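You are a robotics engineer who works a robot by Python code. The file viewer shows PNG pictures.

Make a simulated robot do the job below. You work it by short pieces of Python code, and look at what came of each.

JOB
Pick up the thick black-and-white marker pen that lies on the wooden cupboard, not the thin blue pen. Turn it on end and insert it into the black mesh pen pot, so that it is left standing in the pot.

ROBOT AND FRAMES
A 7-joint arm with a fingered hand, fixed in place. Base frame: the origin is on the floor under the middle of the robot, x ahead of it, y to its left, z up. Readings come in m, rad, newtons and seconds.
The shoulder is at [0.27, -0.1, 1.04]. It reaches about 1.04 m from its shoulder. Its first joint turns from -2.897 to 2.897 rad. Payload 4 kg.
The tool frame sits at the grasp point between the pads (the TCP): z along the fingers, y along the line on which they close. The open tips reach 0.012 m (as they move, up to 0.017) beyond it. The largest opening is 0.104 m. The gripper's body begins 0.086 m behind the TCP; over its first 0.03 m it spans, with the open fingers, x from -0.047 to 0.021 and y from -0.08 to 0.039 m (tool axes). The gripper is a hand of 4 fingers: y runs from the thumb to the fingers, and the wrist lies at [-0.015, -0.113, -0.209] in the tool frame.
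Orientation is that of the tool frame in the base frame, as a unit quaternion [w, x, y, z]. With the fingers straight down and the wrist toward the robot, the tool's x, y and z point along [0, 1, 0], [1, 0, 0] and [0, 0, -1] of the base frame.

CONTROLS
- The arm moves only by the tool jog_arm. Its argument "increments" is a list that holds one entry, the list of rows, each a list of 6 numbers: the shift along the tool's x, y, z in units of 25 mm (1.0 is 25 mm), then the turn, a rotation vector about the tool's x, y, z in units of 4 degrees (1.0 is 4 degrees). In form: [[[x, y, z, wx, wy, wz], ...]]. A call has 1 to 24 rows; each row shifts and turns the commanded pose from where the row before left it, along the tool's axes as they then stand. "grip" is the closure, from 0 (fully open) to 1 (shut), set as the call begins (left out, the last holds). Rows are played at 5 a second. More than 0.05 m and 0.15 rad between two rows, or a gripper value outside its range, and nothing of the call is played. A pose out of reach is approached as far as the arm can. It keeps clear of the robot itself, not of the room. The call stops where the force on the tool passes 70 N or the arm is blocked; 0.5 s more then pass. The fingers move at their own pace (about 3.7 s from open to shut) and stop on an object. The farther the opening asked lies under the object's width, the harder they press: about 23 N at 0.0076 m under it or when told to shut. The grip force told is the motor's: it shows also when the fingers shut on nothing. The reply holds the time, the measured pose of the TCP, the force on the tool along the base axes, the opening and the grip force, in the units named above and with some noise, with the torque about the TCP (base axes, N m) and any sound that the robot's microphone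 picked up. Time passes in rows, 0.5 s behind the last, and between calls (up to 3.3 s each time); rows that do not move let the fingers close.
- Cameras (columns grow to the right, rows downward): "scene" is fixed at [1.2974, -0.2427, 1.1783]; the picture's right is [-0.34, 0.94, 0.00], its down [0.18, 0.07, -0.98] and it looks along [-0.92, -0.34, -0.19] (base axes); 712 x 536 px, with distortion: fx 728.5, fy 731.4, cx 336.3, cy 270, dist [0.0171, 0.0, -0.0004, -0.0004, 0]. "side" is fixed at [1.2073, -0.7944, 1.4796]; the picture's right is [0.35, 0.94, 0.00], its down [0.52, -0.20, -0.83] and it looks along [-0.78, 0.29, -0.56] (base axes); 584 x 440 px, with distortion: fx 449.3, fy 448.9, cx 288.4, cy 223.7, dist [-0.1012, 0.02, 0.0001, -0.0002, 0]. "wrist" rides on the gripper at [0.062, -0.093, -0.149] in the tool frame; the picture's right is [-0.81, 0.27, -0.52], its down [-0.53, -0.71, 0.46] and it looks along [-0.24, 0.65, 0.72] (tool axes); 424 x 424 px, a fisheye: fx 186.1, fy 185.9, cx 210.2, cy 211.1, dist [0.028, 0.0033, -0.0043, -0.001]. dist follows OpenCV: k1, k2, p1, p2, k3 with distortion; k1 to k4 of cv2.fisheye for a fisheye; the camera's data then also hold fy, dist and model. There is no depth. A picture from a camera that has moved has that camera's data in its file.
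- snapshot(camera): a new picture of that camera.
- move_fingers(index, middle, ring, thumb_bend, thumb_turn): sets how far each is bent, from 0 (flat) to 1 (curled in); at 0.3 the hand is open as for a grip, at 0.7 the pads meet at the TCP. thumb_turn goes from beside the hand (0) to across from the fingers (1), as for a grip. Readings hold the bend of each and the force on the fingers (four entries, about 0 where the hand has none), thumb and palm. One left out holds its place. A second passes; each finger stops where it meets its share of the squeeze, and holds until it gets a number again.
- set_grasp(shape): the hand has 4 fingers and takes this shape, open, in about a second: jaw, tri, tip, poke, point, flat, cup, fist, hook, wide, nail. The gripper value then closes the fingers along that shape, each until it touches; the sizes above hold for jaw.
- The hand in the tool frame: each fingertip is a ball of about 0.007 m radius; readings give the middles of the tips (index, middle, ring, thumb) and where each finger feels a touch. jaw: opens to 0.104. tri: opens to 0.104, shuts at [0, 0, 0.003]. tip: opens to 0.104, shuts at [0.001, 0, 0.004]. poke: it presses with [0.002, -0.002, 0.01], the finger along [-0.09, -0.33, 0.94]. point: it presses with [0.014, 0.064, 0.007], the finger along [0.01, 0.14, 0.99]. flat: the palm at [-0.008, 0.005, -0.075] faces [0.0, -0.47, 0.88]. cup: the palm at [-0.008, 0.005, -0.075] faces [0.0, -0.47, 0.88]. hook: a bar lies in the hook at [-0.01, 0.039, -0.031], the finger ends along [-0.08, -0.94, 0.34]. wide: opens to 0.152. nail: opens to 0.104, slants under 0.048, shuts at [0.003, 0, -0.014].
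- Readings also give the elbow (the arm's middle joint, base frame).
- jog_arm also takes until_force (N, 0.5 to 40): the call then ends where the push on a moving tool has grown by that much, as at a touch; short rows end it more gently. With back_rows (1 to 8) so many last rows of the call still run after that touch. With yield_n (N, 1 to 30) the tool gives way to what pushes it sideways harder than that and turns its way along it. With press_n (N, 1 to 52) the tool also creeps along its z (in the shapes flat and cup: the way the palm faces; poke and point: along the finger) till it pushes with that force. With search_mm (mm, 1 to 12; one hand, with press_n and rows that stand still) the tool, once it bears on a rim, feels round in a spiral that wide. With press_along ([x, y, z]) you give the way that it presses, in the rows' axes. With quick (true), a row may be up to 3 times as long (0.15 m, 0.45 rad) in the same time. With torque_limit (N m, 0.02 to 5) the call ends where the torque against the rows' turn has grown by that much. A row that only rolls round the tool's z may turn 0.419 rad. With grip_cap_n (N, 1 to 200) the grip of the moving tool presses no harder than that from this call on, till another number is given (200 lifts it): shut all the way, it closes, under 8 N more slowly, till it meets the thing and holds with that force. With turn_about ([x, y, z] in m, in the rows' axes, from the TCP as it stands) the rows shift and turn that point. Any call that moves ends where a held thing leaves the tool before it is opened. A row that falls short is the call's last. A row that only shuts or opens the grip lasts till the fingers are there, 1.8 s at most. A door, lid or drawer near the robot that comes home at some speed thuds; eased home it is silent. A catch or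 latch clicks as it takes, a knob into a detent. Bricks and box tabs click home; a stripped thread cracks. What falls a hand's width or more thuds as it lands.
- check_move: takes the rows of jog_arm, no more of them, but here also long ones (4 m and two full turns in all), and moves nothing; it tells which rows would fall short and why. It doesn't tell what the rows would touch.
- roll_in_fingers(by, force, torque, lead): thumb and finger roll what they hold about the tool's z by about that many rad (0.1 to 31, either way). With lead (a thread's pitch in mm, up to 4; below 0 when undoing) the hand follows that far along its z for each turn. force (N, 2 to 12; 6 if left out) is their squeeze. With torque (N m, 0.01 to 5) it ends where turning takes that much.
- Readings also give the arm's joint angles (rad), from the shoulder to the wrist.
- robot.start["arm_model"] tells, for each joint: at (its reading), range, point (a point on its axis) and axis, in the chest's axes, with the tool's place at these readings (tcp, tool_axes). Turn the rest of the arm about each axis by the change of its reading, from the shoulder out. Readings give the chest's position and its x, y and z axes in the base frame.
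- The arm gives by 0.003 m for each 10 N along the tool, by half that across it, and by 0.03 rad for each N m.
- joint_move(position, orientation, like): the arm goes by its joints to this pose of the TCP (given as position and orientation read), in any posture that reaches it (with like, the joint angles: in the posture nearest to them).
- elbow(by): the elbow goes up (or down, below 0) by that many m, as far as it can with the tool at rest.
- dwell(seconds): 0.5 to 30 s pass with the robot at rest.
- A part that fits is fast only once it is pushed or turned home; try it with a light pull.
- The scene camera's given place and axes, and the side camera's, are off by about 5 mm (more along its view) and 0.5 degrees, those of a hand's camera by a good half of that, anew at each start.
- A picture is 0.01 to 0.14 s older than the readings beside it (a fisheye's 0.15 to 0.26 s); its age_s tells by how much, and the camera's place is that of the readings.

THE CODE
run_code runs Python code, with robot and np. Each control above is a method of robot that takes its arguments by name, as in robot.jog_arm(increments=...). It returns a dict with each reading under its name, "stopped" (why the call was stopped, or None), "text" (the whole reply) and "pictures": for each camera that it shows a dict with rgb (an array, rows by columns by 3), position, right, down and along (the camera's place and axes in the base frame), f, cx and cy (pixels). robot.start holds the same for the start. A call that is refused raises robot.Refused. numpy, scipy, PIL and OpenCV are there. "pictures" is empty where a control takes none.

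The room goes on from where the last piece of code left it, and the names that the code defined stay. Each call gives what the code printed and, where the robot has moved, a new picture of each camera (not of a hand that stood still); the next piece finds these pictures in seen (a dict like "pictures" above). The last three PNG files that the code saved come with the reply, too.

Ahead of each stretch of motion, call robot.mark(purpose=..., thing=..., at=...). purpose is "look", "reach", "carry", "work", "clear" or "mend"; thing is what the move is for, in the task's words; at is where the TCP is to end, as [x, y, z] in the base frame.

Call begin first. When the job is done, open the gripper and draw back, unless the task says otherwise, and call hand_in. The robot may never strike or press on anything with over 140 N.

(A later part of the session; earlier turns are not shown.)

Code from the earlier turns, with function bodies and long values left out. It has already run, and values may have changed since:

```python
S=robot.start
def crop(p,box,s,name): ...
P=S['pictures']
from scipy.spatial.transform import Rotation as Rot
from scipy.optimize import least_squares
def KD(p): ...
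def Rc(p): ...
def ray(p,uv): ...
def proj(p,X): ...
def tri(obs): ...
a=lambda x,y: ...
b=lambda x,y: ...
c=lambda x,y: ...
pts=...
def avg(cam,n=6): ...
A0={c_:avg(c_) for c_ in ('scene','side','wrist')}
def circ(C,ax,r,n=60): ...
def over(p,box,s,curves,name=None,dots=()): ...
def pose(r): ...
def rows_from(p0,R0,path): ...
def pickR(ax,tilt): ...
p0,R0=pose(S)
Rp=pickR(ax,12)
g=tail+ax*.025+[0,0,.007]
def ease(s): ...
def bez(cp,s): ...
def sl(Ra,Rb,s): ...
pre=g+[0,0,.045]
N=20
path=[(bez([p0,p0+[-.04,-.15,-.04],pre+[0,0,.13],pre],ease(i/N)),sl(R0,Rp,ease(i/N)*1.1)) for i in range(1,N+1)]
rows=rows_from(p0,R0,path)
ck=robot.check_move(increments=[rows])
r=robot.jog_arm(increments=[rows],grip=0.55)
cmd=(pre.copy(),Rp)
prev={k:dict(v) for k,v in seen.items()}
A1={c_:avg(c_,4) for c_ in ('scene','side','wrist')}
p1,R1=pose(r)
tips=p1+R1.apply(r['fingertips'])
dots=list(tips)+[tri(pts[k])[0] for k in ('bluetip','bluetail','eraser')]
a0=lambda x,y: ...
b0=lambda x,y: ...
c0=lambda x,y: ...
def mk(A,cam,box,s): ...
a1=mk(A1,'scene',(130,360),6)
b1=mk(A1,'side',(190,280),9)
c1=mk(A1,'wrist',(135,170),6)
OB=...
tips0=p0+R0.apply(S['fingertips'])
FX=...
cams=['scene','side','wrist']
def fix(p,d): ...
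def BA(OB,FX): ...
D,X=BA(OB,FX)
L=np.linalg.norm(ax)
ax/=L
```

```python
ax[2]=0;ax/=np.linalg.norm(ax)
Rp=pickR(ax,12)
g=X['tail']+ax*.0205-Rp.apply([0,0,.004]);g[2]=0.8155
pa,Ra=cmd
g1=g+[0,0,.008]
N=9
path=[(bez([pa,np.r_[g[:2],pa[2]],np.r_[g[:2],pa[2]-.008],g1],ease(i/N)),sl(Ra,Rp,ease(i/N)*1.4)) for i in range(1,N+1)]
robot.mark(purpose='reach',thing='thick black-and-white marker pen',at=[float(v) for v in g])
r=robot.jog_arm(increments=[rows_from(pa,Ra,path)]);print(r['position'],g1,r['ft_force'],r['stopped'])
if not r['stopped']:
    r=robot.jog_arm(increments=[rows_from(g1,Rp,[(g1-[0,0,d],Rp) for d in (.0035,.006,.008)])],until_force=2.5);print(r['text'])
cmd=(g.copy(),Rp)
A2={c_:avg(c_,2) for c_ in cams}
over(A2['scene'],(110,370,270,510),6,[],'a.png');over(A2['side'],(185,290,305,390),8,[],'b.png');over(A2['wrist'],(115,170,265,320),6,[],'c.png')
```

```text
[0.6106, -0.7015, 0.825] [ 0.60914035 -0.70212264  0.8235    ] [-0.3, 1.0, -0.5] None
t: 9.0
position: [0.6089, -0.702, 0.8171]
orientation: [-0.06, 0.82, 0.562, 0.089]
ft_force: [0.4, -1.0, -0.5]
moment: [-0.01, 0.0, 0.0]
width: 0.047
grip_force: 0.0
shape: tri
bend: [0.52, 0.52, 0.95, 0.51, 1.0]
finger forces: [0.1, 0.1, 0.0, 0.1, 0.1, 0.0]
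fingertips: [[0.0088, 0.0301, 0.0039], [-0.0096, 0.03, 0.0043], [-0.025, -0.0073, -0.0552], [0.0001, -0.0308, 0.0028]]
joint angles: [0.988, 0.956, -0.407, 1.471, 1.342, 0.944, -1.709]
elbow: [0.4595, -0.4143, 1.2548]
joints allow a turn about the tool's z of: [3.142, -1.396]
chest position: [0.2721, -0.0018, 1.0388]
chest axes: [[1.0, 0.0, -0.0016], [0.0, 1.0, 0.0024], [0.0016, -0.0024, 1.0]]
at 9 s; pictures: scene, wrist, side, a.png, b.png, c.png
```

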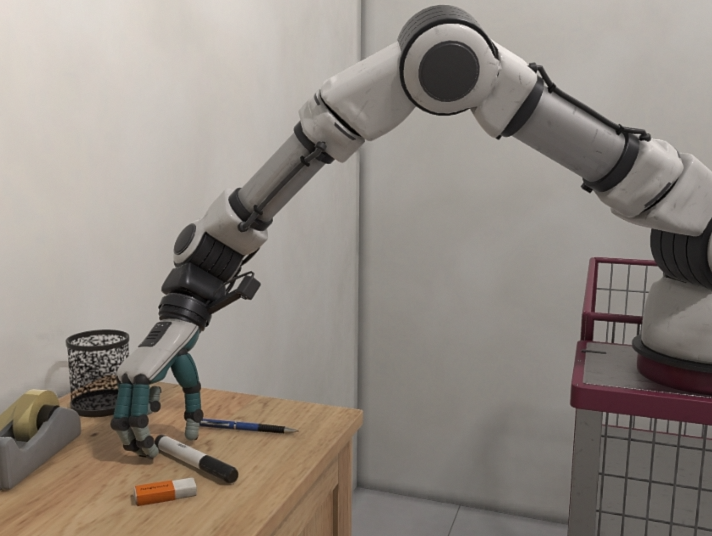

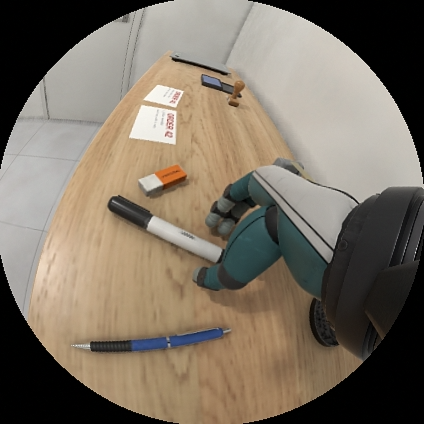

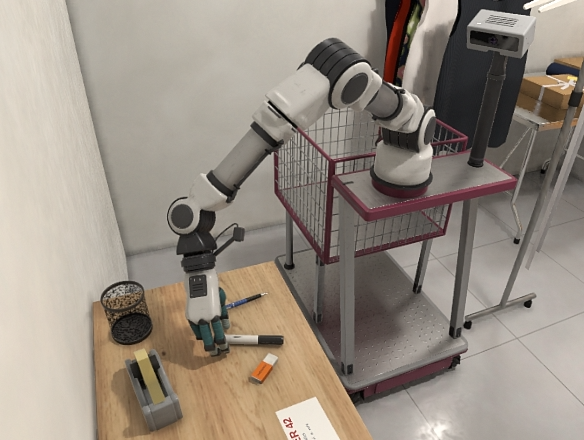

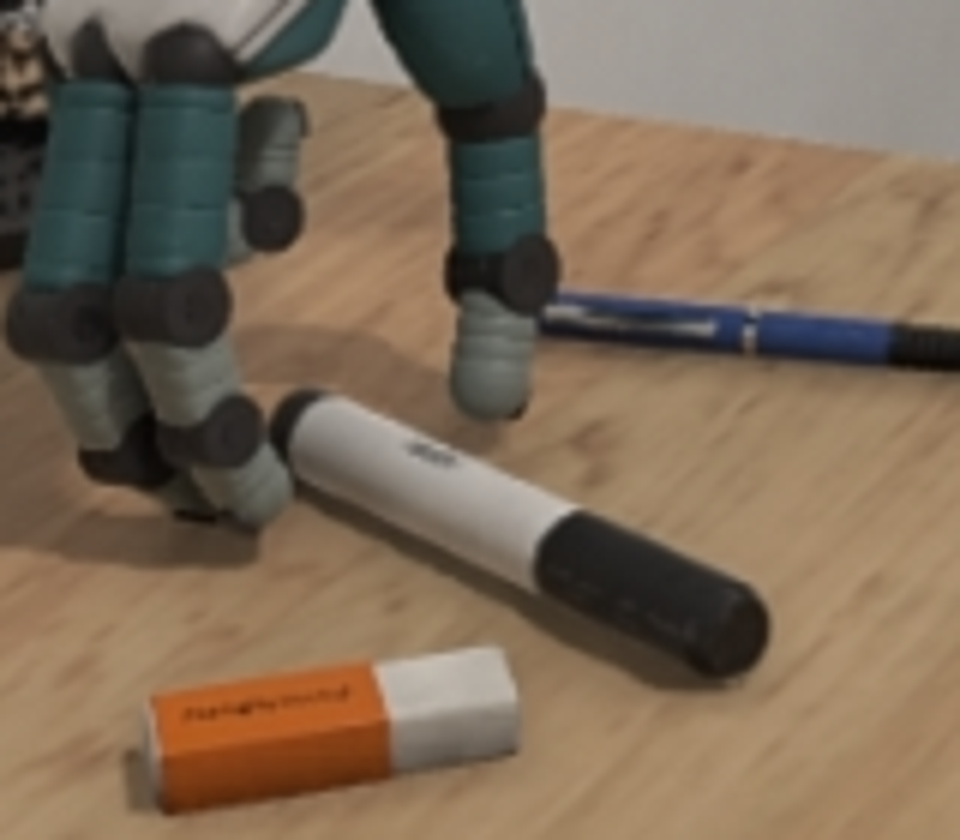

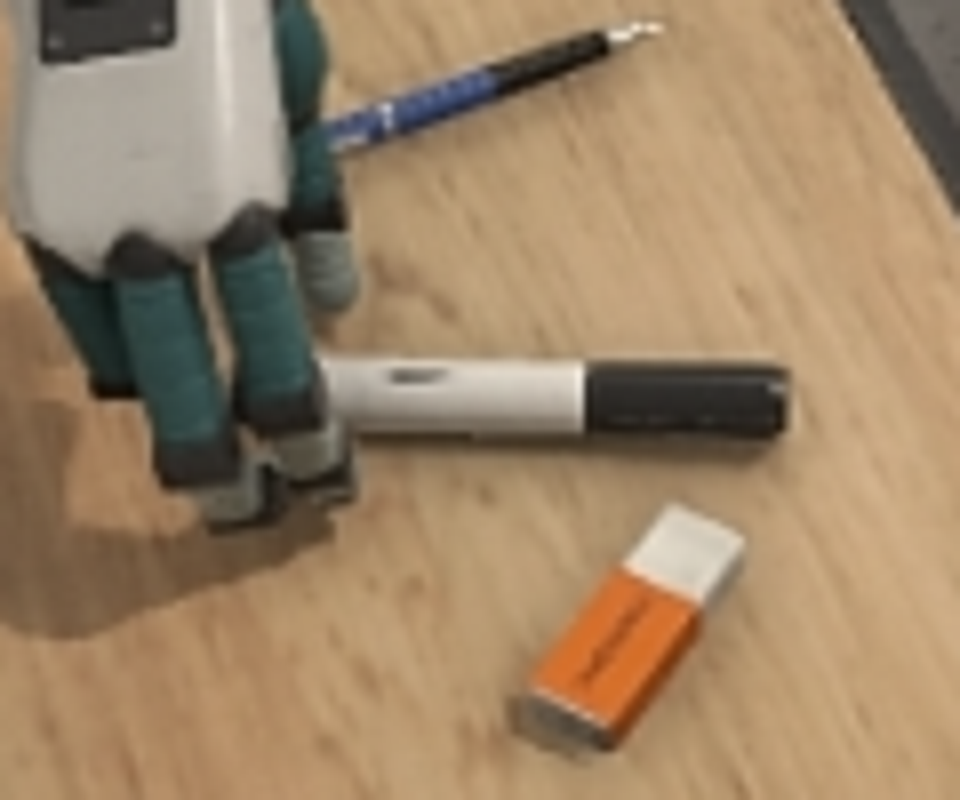

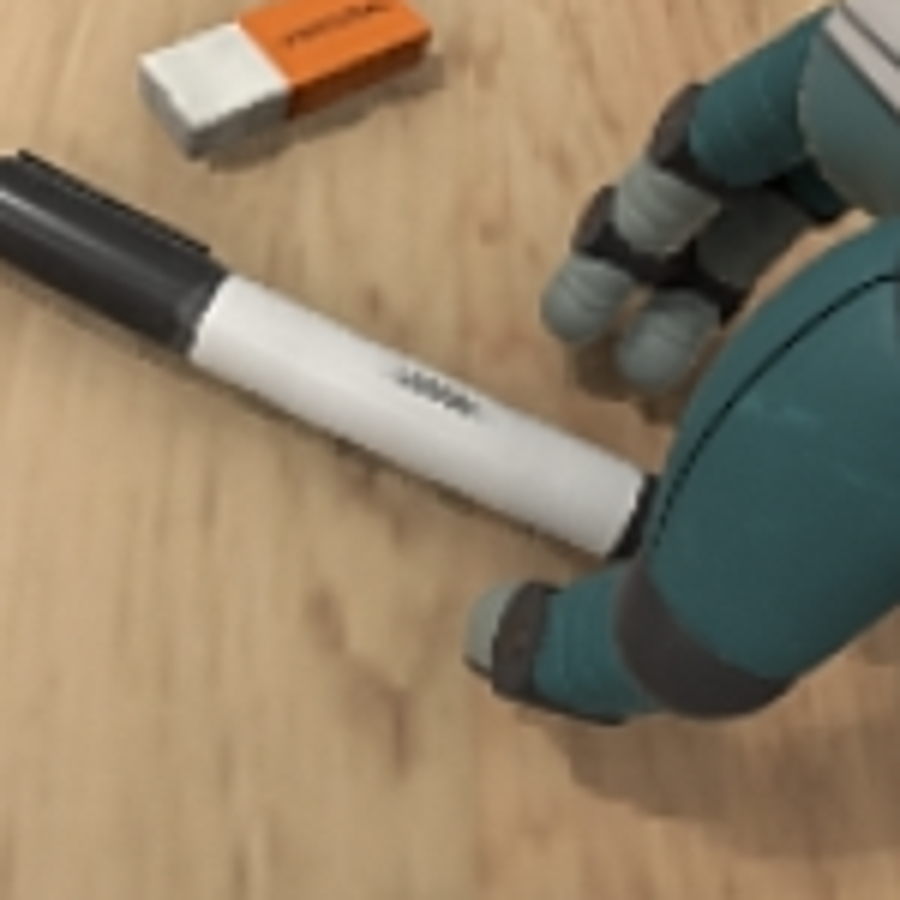

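```python
p2,R2=pose(r);tips2=p2+R2.apply(r['fingertips'])
a2=mk(A2,'scene',(110,370),6);b2=mk(A2,'side',(185,290),8);c2=mk(A2,'wrist',(115,170),6)
OB['join'].append(c2(211,315))
OB['wend']=[a1(196,492),b1(252,531),c2(626,515)]
FX+=[(tips2[3],a2(490,381)),(tips2[0],a2(255,490)),(tips2[3],b2(328,283))]
D,X=BA(OB,FX)
for k in ('join','cap','tail','wend','knot','potrim'):print(k,X[k].round(4),R2.inv().apply(X[k]-p2).round(4))
print(tips2.round(4))
```

```text
rms 0.5241679899106945 [ 0.7 -1.1 -0.1 -0.2 -1.1 -0.6 -0.7  0.2  0.6  0.5 -0.6  1.5  0.6 -0.9
  0.  -0.3 -1.4  0.3 -0.6  0.1  0.2  0.2]
join [ 0.6338 -0.6404  0.8097] [0.0633 0.0009 0.0214]
cap [ 0.6523 -0.594   0.8101] [0.1122 0.0015 0.0316]
tail [ 0.6022 -0.7211  0.8096] [-0.0214  0.0006  0.003 ]
wend [ 0.6039 -0.7134  0.8096] [-0.0138 -0.0006  0.0046]
knot [ 0.5966 -0.8187  0.8008] [-0.1141  0.0306 -0.0082]
potrim [ 0.5147 -0.8706  0.895 ] [-0.1702 -0.0268 -0.117 ]
[[ 0.6404 -0.7041  0.8152]
 [ 0.6338 -0.7207  0.8109]
 [ 0.5889 -0.7331  0.8657]
 [ 0.5804 -0.6902  0.8143]]
at 9 s; pictures: none, as the robot has not moved
```

```python
g2=g-[0,0,.0023]
robot.mark(purpose='reach',thing='thick black-and-white marker pen',at=[float(v) for v in g2])
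r=robot.jog_arm(increments=[rows_from(g,Rp,[(g2,Rp)]*9)],grip=1.0,grip_cap_n=12);print(r['text'])
cmd=(g2.copy(),Rp)
A3={c_:avg(c_,1) for c_ in cams}
over(A3['scene'],(110,370,270,510),6,[],'a.png');over(A3['wrist'],(100,170,265,320),6,[],'c.png')
```

```text
t: 11.3
position: [0.6105, -0.7002, 0.8145]
orientation: [-0.06, 0.82, 0.562, 0.089]
ft_force: [-0.4, 0.3, 0.3]
mean force: [0.06, -0.09, 0.31]
moment: [0.0, -0.01, -0.01]
width: 0.0121
grip_force: 11.6
shape: tri
bend: [0.68, 0.67, 0.97, 0.64, 1.0]
finger forces: [5.0, 4.9, 0.1, 0.0, 9.7, 0.0]
fingertips: [[0.0091, 0.0105, 0.0033], [-0.0078, 0.0122, 0.0037], [-0.0255, -0.0068, -0.0585], [-0.0002, -0.015, 0.0029]]
touch: [[0.0097, 0.0064, 0.005], [-0.0081, 0.0053, 0.0043], -, [-0.0003, -0.0103, 0.0043]]
joint angles: [0.976, 0.965, -0.424, 1.47, 1.358, 0.953, -1.712]
elbow: [0.462, -0.4147, 1.2526]
joints allow a turn about the tool's z of: [3.142, -1.396]
chest position: [0.2721, -0.0018, 1.0388]
chest axes: [[1.0, 0.0, -0.0016], [0.0, 1.0, 0.0024], [0.0016, -0.0024, 1.0]]
at 11 s; pictures: scene, wrist, side, a.png, c.png
```

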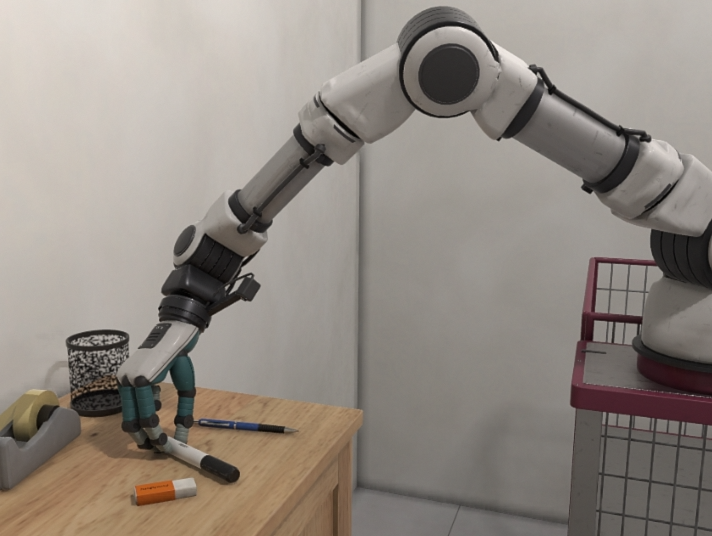

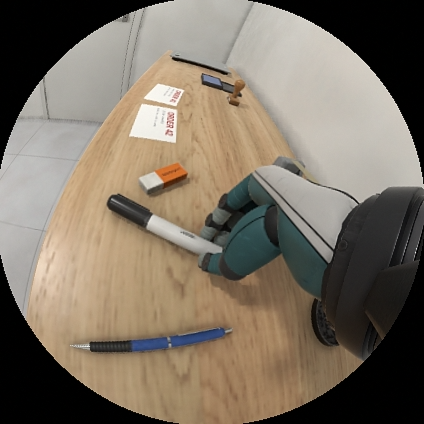

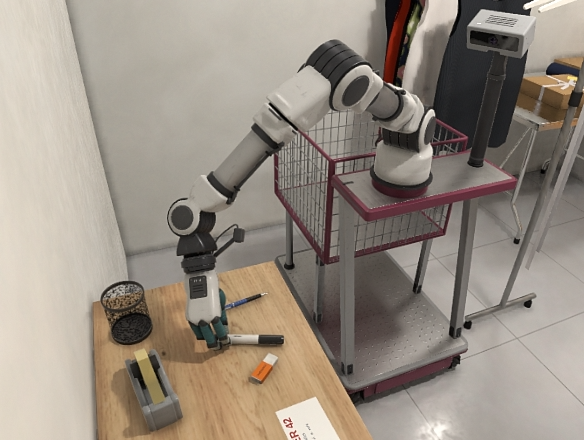

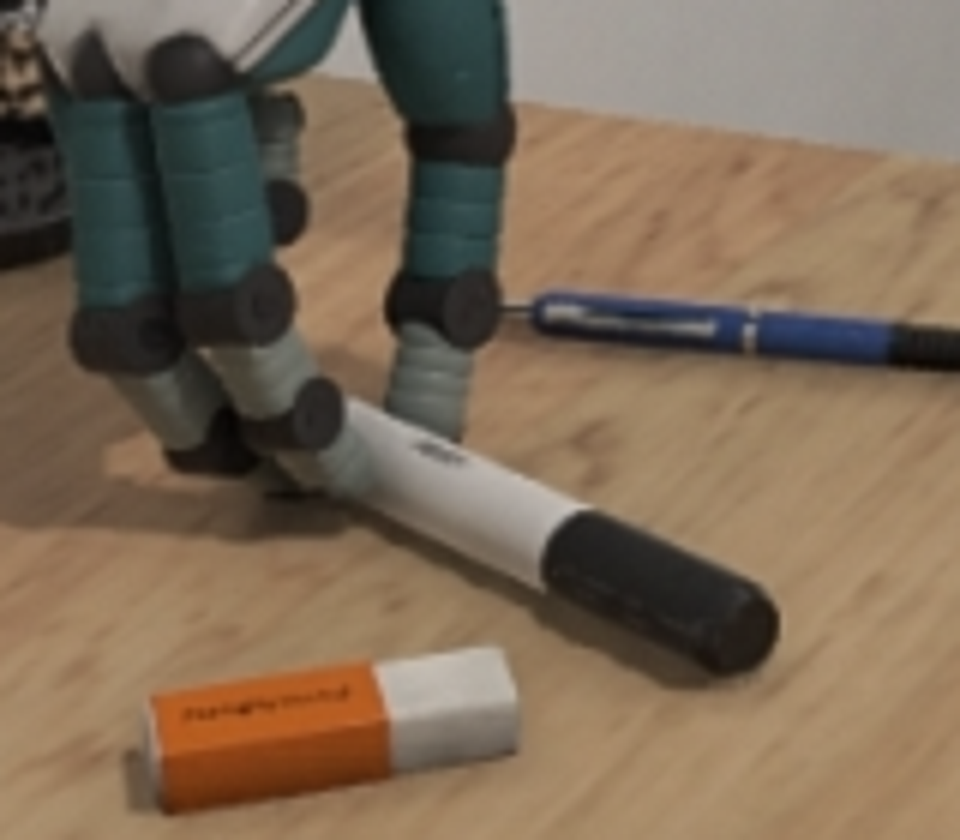

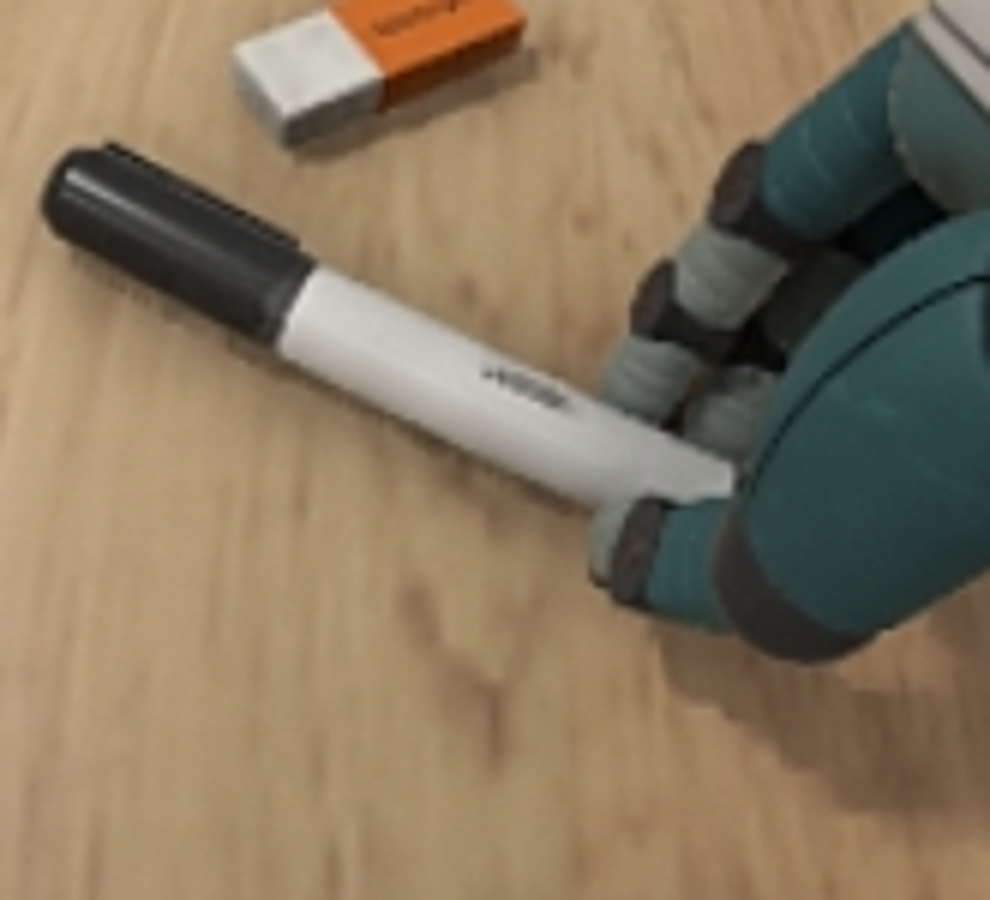

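```python
pot=np.array([0.5145,-0.8705,0.898])
Ri=Rot.from_rotvec(np.cross(ax,[0,0,-1])*np.pi/2)*Rp
capT=np.array([0.1125,0.001,0.029])
ab=np.r_[pot[:2],pot[2]+.035]-Ri.apply(capT)
pa,Ra=cmd;N=24
path=[]
for i in range(1,N+1):
    s=ease(i/N)
    path.append((bez([pa,pa+[0,0,.17],ab+[.04,.07,.015],ab],s),sl(Ra,Ri,ease(np.clip((i-4)/19,0,1)))))
for p_,R_ in path[1::2]:
    e=p_+R_.apply(capT);print(p_.round(3),e.round(3),round(np.linalg.norm(e[:2]-pot[:2]),3))
rows=rows_from(pa,Ra,path)
print(np.radians(np.linalg.norm(np.array(rows)[:,3:],axis=1).max()*4))
ck=robot.check_move(increments=[rows]);print(ck['text'])
ck2=robot.check_move(increments=[rows_from(pa,Ra,path[1::2]+[(ab-[0,0,.132],Ri)])]);print(ck2['text'])
assert 'every row is in reach' in ck['text'] and 'every row is in reach' in ck2['text']
for p_,R_ in path[3:]:
    e=p_+R_.apply(capT);assert e[2]>0.83 and (np.linalg.norm(e[:2]-pot[:2])>.08 or e[2]>.92)
robot.mark(purpose='carry',thing='thick black-and-white marker pen',at=[float(v) for v in ab])
r=robot.jog_arm(increments=[rows]);print(r['text'])
cmd=(ab.copy(),Ri)
A4={c_:avg(c_,2) for c_ in cams}
p4,R4=pose(r);dots=[p4+R4.apply(capT),pot]
over(fix(A4['scene'],D['scene']),(30,180,230,430),4,[circ(pot,[0,0,1],.04)],'a.png',dots);over(fix(A4['side'],D['side']),(60,190,200,360),6,[circ(pot,[0,0,1],.04)],'b.png',dots);over(fix(A4['wrist'],D['wrist']),(30,120,260,300),5,[circ(pot,[0,0,1],.04)],'c.png',dots)
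```

```text
[ 0.609 -0.702  0.823] [ 0.652 -0.595  0.818] 0.308
[ 0.608 -0.704  0.85 ] [ 0.652 -0.596  0.845] 0.307
[ 0.605 -0.709  0.886] [ 0.649 -0.601  0.876] 0.301
[ 0.599 -0.719  0.927] [ 0.642 -0.614  0.902] 0.287
[ 0.59  -0.736  0.967] [ 0.63  -0.637  0.92 ] 0.26
[ 0.577 -0.758  1.001] [ 0.612 -0.671  0.931] 0.222
[ 0.563 -0.783  1.026] [ 0.59  -0.715  0.935] 0.173
[ 0.548 -0.808  1.042] [ 0.567 -0.763  0.936] 0.12
[ 0.535 -0.831  1.049] [ 0.545 -0.808  0.936] 0.07
[ 0.524 -0.85   1.051] [ 0.528 -0.843  0.935] 0.03
[ 0.518 -0.861  1.05 ] [ 0.517 -0.865  0.934] 0.006
[ 0.515 -0.866  1.049] [ 0.514 -0.87   0.933] 0.0
0.12389573010585196
every row is in reach
fingertips at the last pose, as now bent (base frame): [[0.524, -0.871, 1.04], [0.524, -0.874, 1.057], [0.528, -0.814, 1.086], [0.501, -0.862, 1.049]]
every row is in reach
fingertips at the last pose, as now bent (base frame): [[0.525, -0.871, 0.908], [0.524, -0.874, 0.925], [0.529, -0.814, 0.955], [0.501, -0.862, 0.917]]
t: 16.6
position: [0.5167, -0.8662, 1.0485]
orientation: [0.359, 0.642, 0.437, -0.518]
ft_force: [0.8, -0.5, -0.1]
moment: [0.03, 0.01, 0.01]
width: 0.0118
grip_force: 11.6
shape: tri
bend: [0.68, 0.68, 1.0, 0.64, 1.0]
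finger forces: [4.8, 5.0, 0.0, 0.0, 9.7, 0.0]
fingertips: [[0.0087, 0.0105, 0.0038], [-0.0088, 0.0114, 0.0029], [-0.025, -0.0055, -0.0658], [-0.0005, -0.0159, 0.0033]]
touch: [[0.0081, 0.0049, 0.0046], [-0.0094, 0.0058, 0.0035], -, [-0.0008, -0.0101, 0.004]]
joint angles: [0.382, 1.36, -1.534, 1.74, 2.786, 0.829, -2.957]
elbow: [0.6392, -0.2911, 1.1267]
joints allow a turn about the tool's z of: [0.0, -3.491]
chest position: [0.2723, -0.0015, 1.0387]
chest axes: [[1.0, 0.0, -0.0018], [0.0, 1.0, 0.0021], [0.0018, -0.0021, 1.0]]
at 17 s; pictures: scene, wrist, side, a.png, b.png, c.png
```

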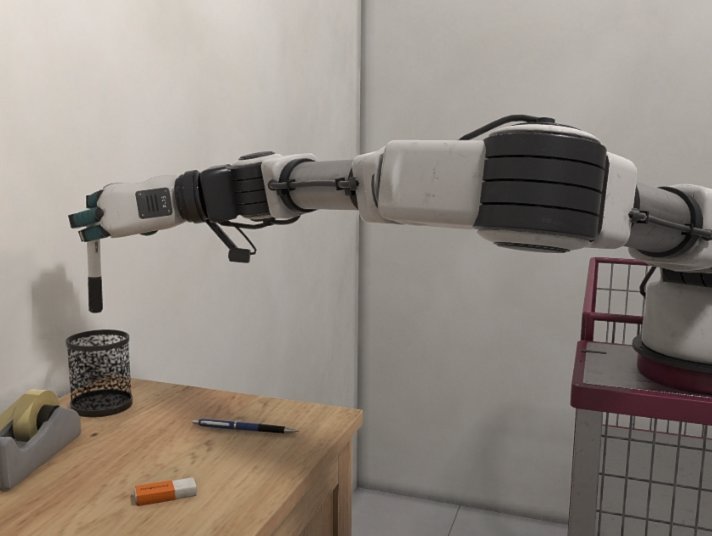

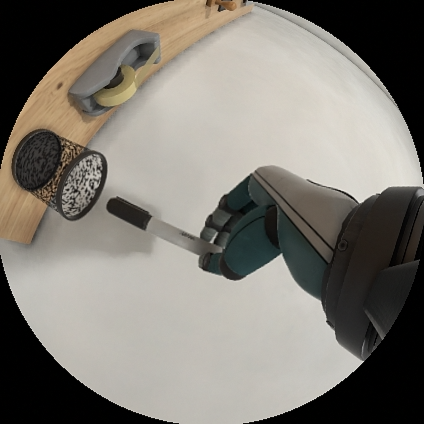

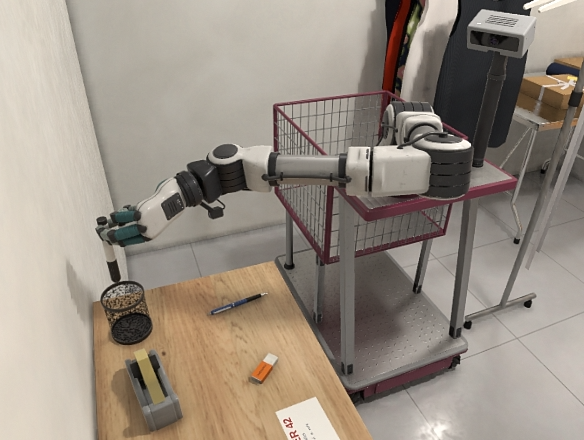

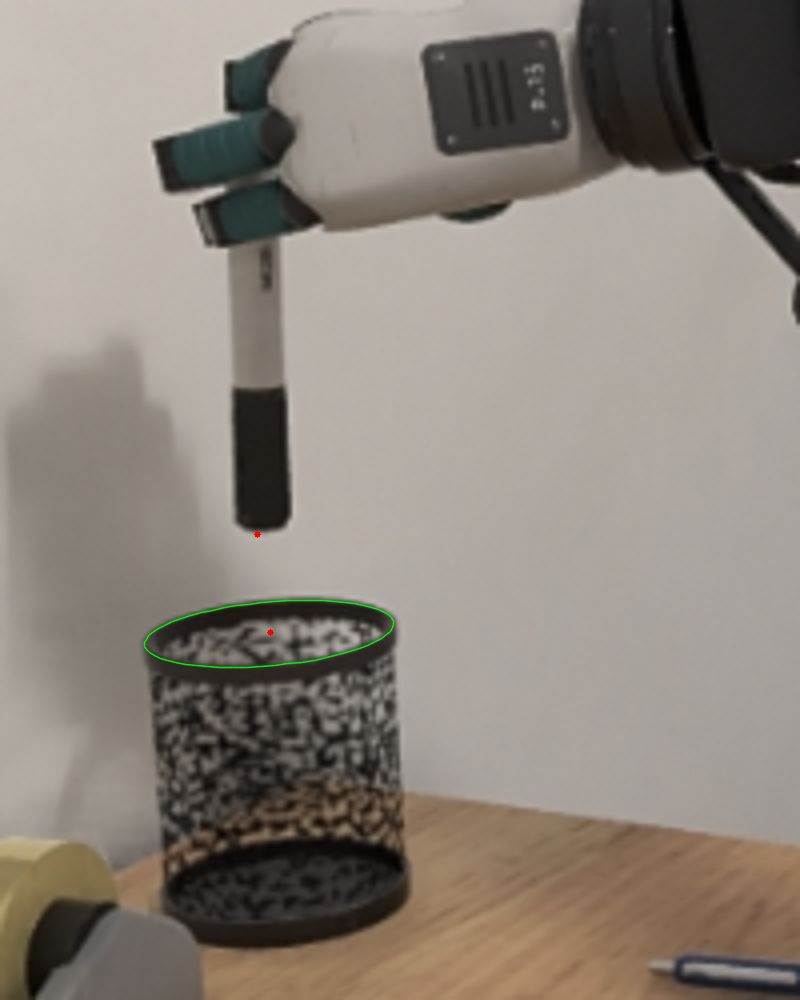

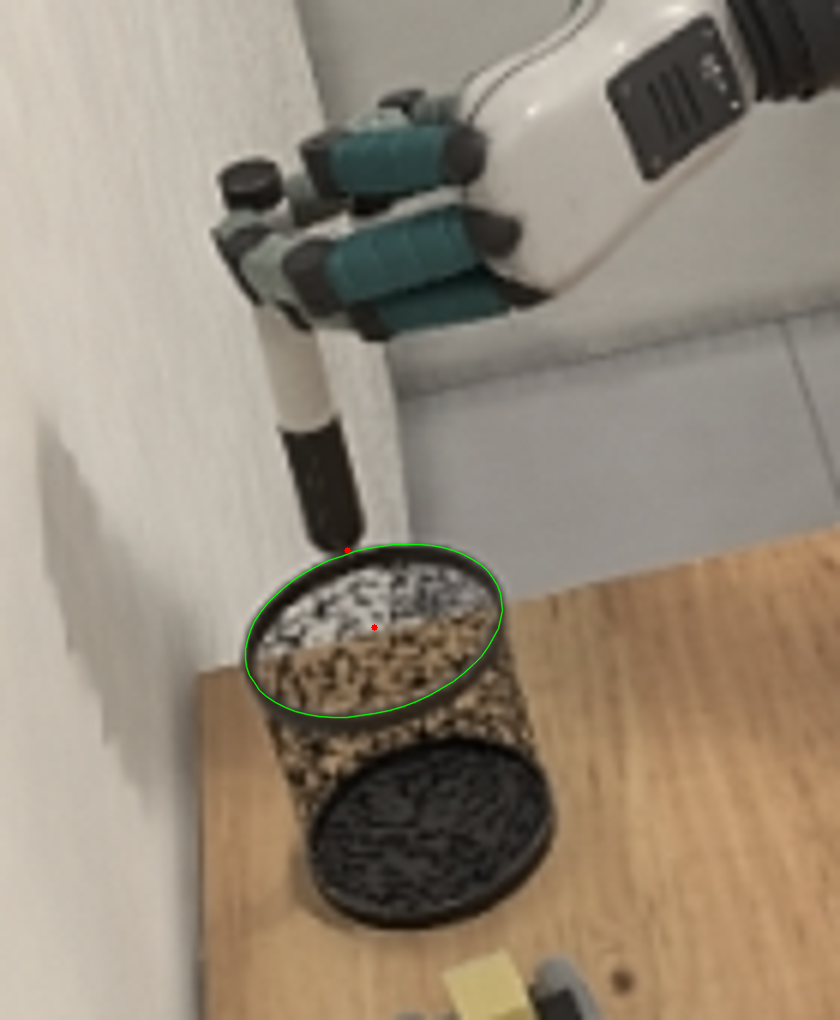

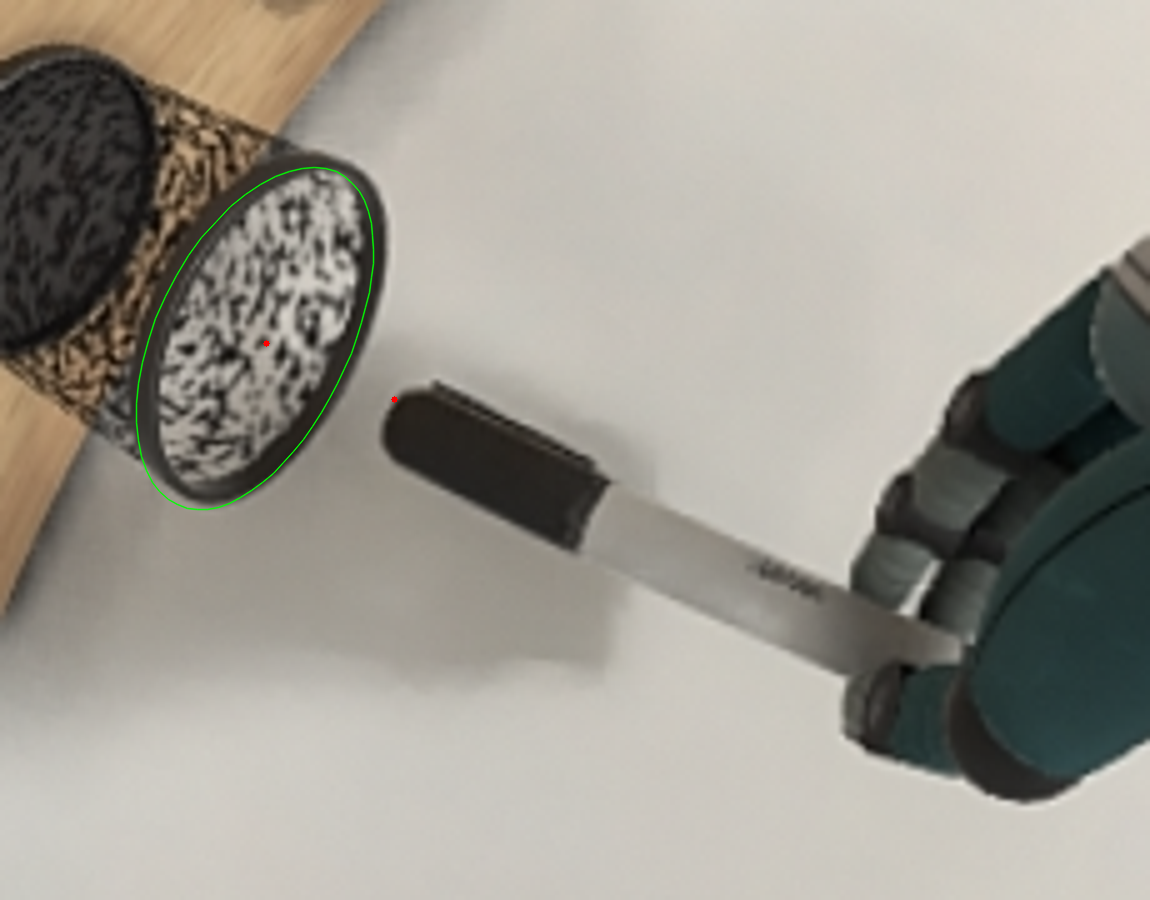

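```python
F4={c_:fix(A4[c_],D[c_]) for c_ in cams}
a4=mk(F4,'scene',(30,180),4);b4=mk(F4,'side',(60,190),6);c4=mk(F4,'wrist',(30,120),5)
T=lambda *o:tri([x[1:] for x in o])
e,re=T(a4(263,527),b4(337,537),c4(397,420));j,rj=T(a4(259,385),b4(309,418),c4(587,513))
print(e.round(4),re,j.round(4),rj)
dxy=np.clip(pot[:2]-e[:2],-.005,.005);print(dxy)
pa,Ra=cmd
mid=pa+np.r_[dxy,-(e[2]-0.816)]
N=11
path=[(bez([pa,np.r_[mid[:2],pa[2]-.02],np.r_[mid[:2],pa[2]-.07],mid],ease(i/N)),Ri) for i in range(1,N+1)]
low=[(mid-[0,0,.002*i],Ri) for i in range(1,9)]
ck=robot.check_move(increments=[rows_from(pa,Ra,path+low)]);print(ck['text'])
assert 'every row is in reach' in ck['text']
robot.mark(purpose='carry',thing='thick black-and-white marker pen',at=[float(v) for v in mid-[0,0,.013]])
r=robot.jog_arm(increments=[rows_from(pa,Ra,path)]);print(r['position'],mid,r['ft_force'],r['stopped'],r['elbow'])
if not r['stopped'] and np.linalg.norm(r['ft_force'])<2.5:
    r=robot.jog_arm(increments=[rows_from(mid,Ri,low)],until_force=1.8);print(r['text'])
A5={c_:fix(avg(c_,2),D[c_]) for c_ in cams}
over(A5['scene'],(40,270,200,430),6,[],'a.png');over(A5['side'],(80,240,190,355),8,[],'b.png');over(A5['wrist'],(70,140,270,320),5,[],'c.png')
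```

```text
[ 0.5126 -0.8733  0.9345] [array([-0.6, -0.5]), array([0.4, 0.2]), array([-0.4,  0.4])] [ 0.5127 -0.8714  0.982 ] [array([-0.6,  0.5]), array([ 0.4, -0.2]), array([0.3, 0.7])]
[0.00186945 0.00275842]
would fall short: row 6, 7, 8, 9, 10 (row 6: joint 5 at its end (1 is at the shoulder); short by 0.008 m and 0.0 rad; another posture of the arm reaches the last pose)
fingertips at the last pose, as now bent (base frame): [[0.526, -0.868, 0.906], [0.526, -0.871, 0.923], [0.534, -0.806, 0.953], [0.502, -0.859, 0.914]]
Traceback (most recent call last):
  File "code11", line 14, in <module>
    assert 'every row is in reach' in ck['text']
           ^^^^^^^^^^^^^^^^^^^^^^^^^^^^^^^^^^^^^
AssertionError
at 17 s; pictures: scene, wrist, side
```

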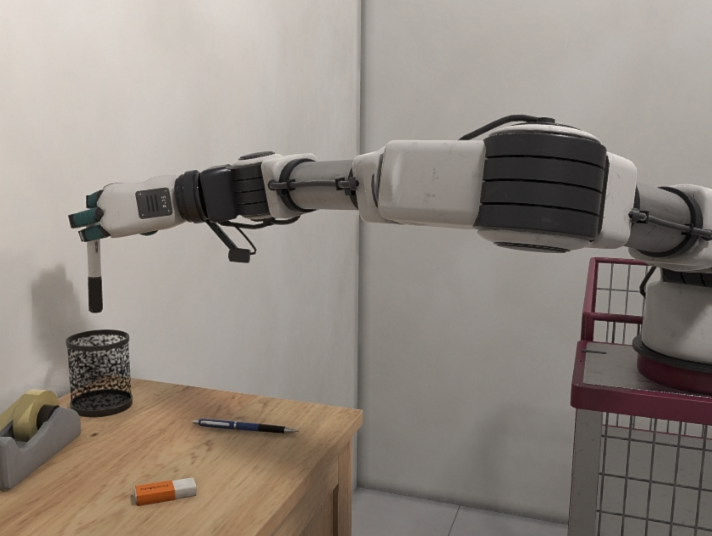

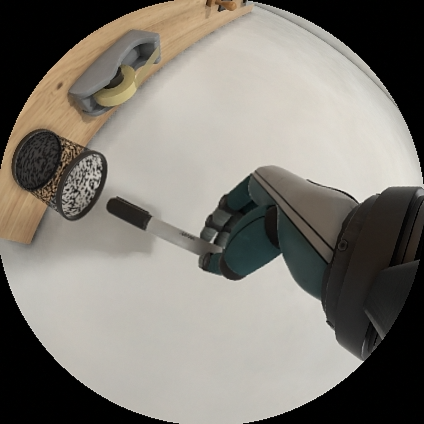

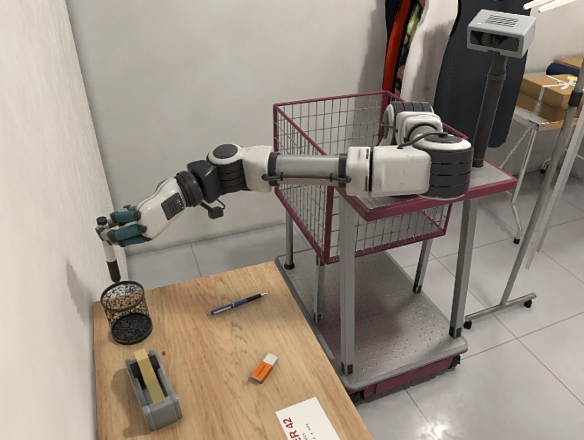

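```python
AM=S['arm_model'];lim=np.array(AM['range'])
def fk(q):
    R=Rot.identity();t=np.zeros(3);P_=[]
    for i in range(7):
        pt=np.array(AM['point'][i]);P_.append(R.apply(pt)+t);av=np.array(AM['axis'][i]);Ri_=Rot.from_rotvec(av/np.linalg.norm(av)*(q[i]-AM['at'][i]))
        t=R.apply(pt-Ri_.apply(pt))+t;R=R*Ri_
    C=Rot.from_matrix(np.array(r['chest axes']).T);cp=np.array(r['chest position'])
    return C.apply(R.apply(AM['tcp'])+t)+cp,C*R*Rot.from_matrix(np.array(AM['tool_axes']).T),C.apply(P_)+cp
q4=np.array(r['joint angles']);print(fk(q4)[0],(fk(q4)[1].inv()*R4).magnitude())
def ik(p,R,q0):
    def f(q):
        pp,RR,_=fk(q);m=np.maximum(0,.4-np.minimum(q-lim[:,0],lim[:,1]-q))
        return np.r_[(pp-p)*1000,(RR.inv()*R).as_rotvec()*300,m*3,(q-q0)*.1]
    return least_squares(f,q0).x
capM=R4.inv().apply(e-p4)
def plan(yaw,lean=(0,0),N=11):
    Rn=Rot.from_rotvec(np.radians([lean[0],lean[1],0]))*Rot.from_rotvec([0,0,np.radians(yaw)])*Ri
    e0=pa+Ra.apply(capM);e1=e0+np.r_[dxy,-(e[2]-0.816)]
    path=[]
    for i in range(1,N+1):
        s=ease(i/N);R_=sl(Ra,Rn,ease(min(1,i/(N-2))))
        path.append((bez([e0,np.r_[e1[:2],e0[2]-.02],np.r_[e1[:2],e0[2]-.07],e1],s)-R_.apply(capM),R_))
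    return path,[(path[-1][0]-[0,0,.002*i],Rn) for i in range(1,9)]
for yaw,lean in [(0,(0,0)),(-20,(0,0)),(-10,(0,0)),(10,(0,0)),(20,(0,0)),(30,(0,0)),(0,(0,3)),(0,(0,-3)),(0,(3,0)),(0,(-3,0))]:
    path,low=plan(yaw,lean);q=ik(*low[-1],q4)
    print(yaw,lean,q.round(2),fk(q)[2][3].round(2),robot.check_move(increments=[rows_from(pa,Ra,path+low)])['text'].split('\n')[0])
```

```text
[ 0.51551137 -0.863699    1.05059665] 0.0027006014548383735
0 (0, 0) [ 0.38  1.84 -1.67  1.74  3.04  0.85 -2.67] [ 0.64 -0.29  0.93] would fall short: row 6, 7, 8, 9, 10 (row 6: joint 5 at its end (1 is at the shoulder); short by 0.008 m and 0.0 rad; another posture of the arm reaches the last pose)
-20 (0, 0) [ 0.33  1.81 -1.67  1.59  2.57  0.37 -2.21] [ 0.65 -0.27  0.94] every row is in reach
-10 (0, 0) [ 0.35  1.89 -1.74  1.68  2.85  0.62 -2.41] [ 0.64 -0.28  0.91] every row is in reach
10 (0, 0) [ 0.44  1.79 -1.62  1.76  3.12  1.1  -2.83] [ 0.63 -0.31  0.95] would fall short: row 6, 8, 10 (row 6: joint 5, 7 at its end (1 is at the shoulder); short by 0.01 m and 0.017 rad; another posture of the arm reaches the last pose)
20 (0, 0) [ 0.52  1.72 -1.55  1.75  3.12  1.33 -2.97] [ 0.62 -0.34  0.98] would fall short: row 6, 8, 10 (row 6: joint 5, 7 at its end (1 is at the shoulder); short by 0.011 m and 0.035 rad; another posture of the arm reaches the last pose)
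30 (0, 0) [ 0.61  1.66 -1.5   1.69  3.08  1.54 -3.06] [ 0.59 -0.37  1.  ] would fall short: row 6, 8, 10 (row 6: joint 5, 7 at its end (1 is at the shoulder); short by 0.019 m and 0.087 rad; another posture of the arm reaches the last pose)
0 (0, 3) [ 0.37  1.86 -1.69  1.73  3.01  0.83 -2.67] [ 0.64 -0.29  0.93] would fall short: row 8, 17 (row 8: joint 2, 5 at its end (1 is at the shoulder); short by 0.01 m and 0.017 rad; another posture of the arm reaches the last pose)
0 (0, -3) [ 0.39  1.83 -1.65  1.75  3.08  0.87 -2.67] [ 0.64 -0.29  0.93] would fall short: row 6, 7, 8, 9, 10 (row 6: joint 5 at its end (1 is at the shoulder); short by 0.017 m and 0.017 rad; another posture of the arm reaches the last pose)
0 (3, 0) [ 0.4   1.78 -1.65  1.71  2.96  0.86 -2.66] [ 0.64 -0.3   0.95] would fall short: row 8, 9, 10 (row 8: joint 5 at its end (1 is at the shoulder); short by 0.004 m and 0.0 rad; another posture of the arm reaches the last pose)
0 (-3, 0) [ 0.37  1.9  -1.7   1.76  3.12  0.84 -2.68] [ 0.63 -0.28  0.91] would fall short: row 5, 6, 7, 8, 9, 10 (row 5: joint 5 at its end (1 is at the shoulder); short by 0.011 m and 0.0 rad; another posture of the arm reaches the last pose)
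at 17 s; pictures: scene, wrist, side
```

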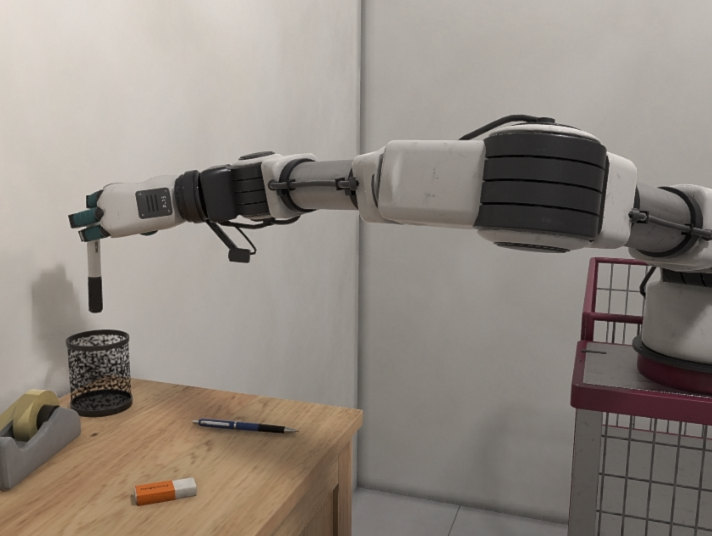

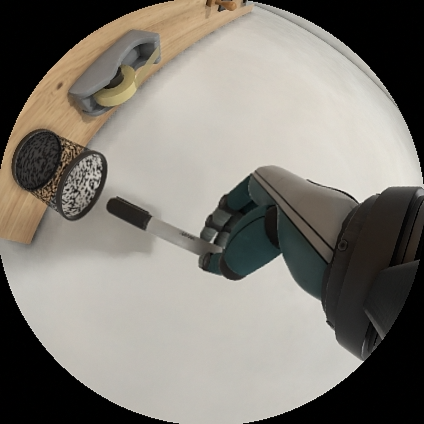

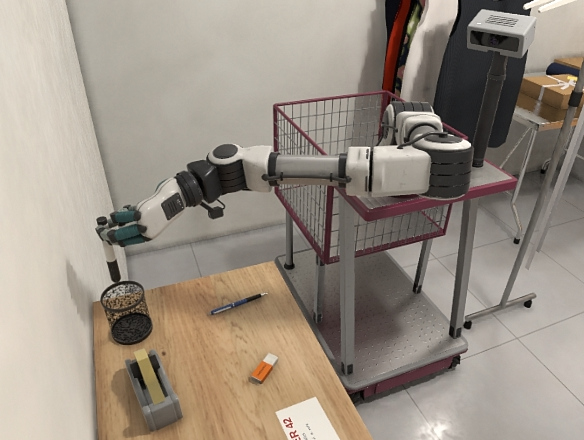

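```python
path,low=plan(-20,N=13)
ck=robot.check_move(increments=[rows_from(pa,Ra,path+low)]);print(ck['text'])
assert 'every row is in reach' in ck['text']
mid,Rn=path[-1]
robot.mark(purpose='carry',thing='thick black-and-white marker pen',at=[float(v) for v in mid-[0,0,.013]])
r=robot.jog_arm(increments=[rows_from(pa,Ra,path)]);print(r['position'],mid,r['ft_force'],r['stopped'],r['elbow'],r['joint angles'])
cmd=(mid.copy(),Rn)
if not r['stopped'] and np.linalg.norm(r['ft_force'])<2.5 and np.linalg.norm(np.array(r['position'])-mid)<.005:
    r=robot.jog_arm(increments=[rows_from(mid,Rn,low)],until_force=1.8);print(r['text'])
A5={c_:fix(avg(c_,2),D[c_]) for c_ in cams}
over(A5['scene'],(40,270,200,430),6,[],'a.png');over(A5['side'],(80,240,190,355),8,[],'b.png');over(A5['wrist'],(70,140,270,320),5,[],'c.png')
```

```text
every row is in reach
fingertips at the last pose, as now bent (base frame): [[0.526, -0.873, 0.906], [0.525, -0.875, 0.923], [0.555, -0.817, 0.953], [0.506, -0.856, 0.914]]
[0.5208, -0.8662, 0.9319] [ 0.51917433 -0.86480617  0.93058259] [-0.8, 1.1, -0.4] None [0.6531, -0.2701, 0.9739] [0.321, 1.74, -1.639, 1.607, 2.609, 0.372, -2.325]
t: 21.6
position: [0.5203, -0.8641, 0.9199]
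orientation: [0.261, 0.708, 0.322, -0.572]
ft_force: [0.4, -0.8, 0.3]
moment: [-0.01, 0.0, -0.01]
width: 0.0117
grip_force: 12.0
shape: tri
bend: [0.68, 0.68, 1.0, 0.64, 1.0]
finger forces: [5.1, 5.1, 0.1, 0.0, 9.7, 0.1]
fingertips: [[0.0087, 0.0105, 0.0038], [-0.0088, 0.0114, 0.0029], [-0.025, -0.0055, -0.0658], [-0.0004, -0.0158, 0.0033]]
touch: [[0.0078, 0.0054, 0.0053], [-0.0088, 0.0052, 0.0036], -, [-0.0015, -0.0109, 0.0042]]
joint angles: [0.319, 1.766, -1.641, 1.606, 2.625, 0.367, -2.313]
elbow: [0.6536, -0.2674, 0.9615]
joints allow a turn about the tool's z of: [2.269, -2.094]
chest position: [0.2724, -0.0014, 1.0387]
chest axes: [[1.0, 0.0, -0.0018], [0.0, 1.0, 0.002], [0.0018, -0.002, 1.0]]
stopped in row 8: the force on the tool changed by as much as was asked; the commanded pose now lies on the row's line, as far along as the tool got
at 22 s; pictures: scene, wrist, side, a.png, b.png, c.png
```

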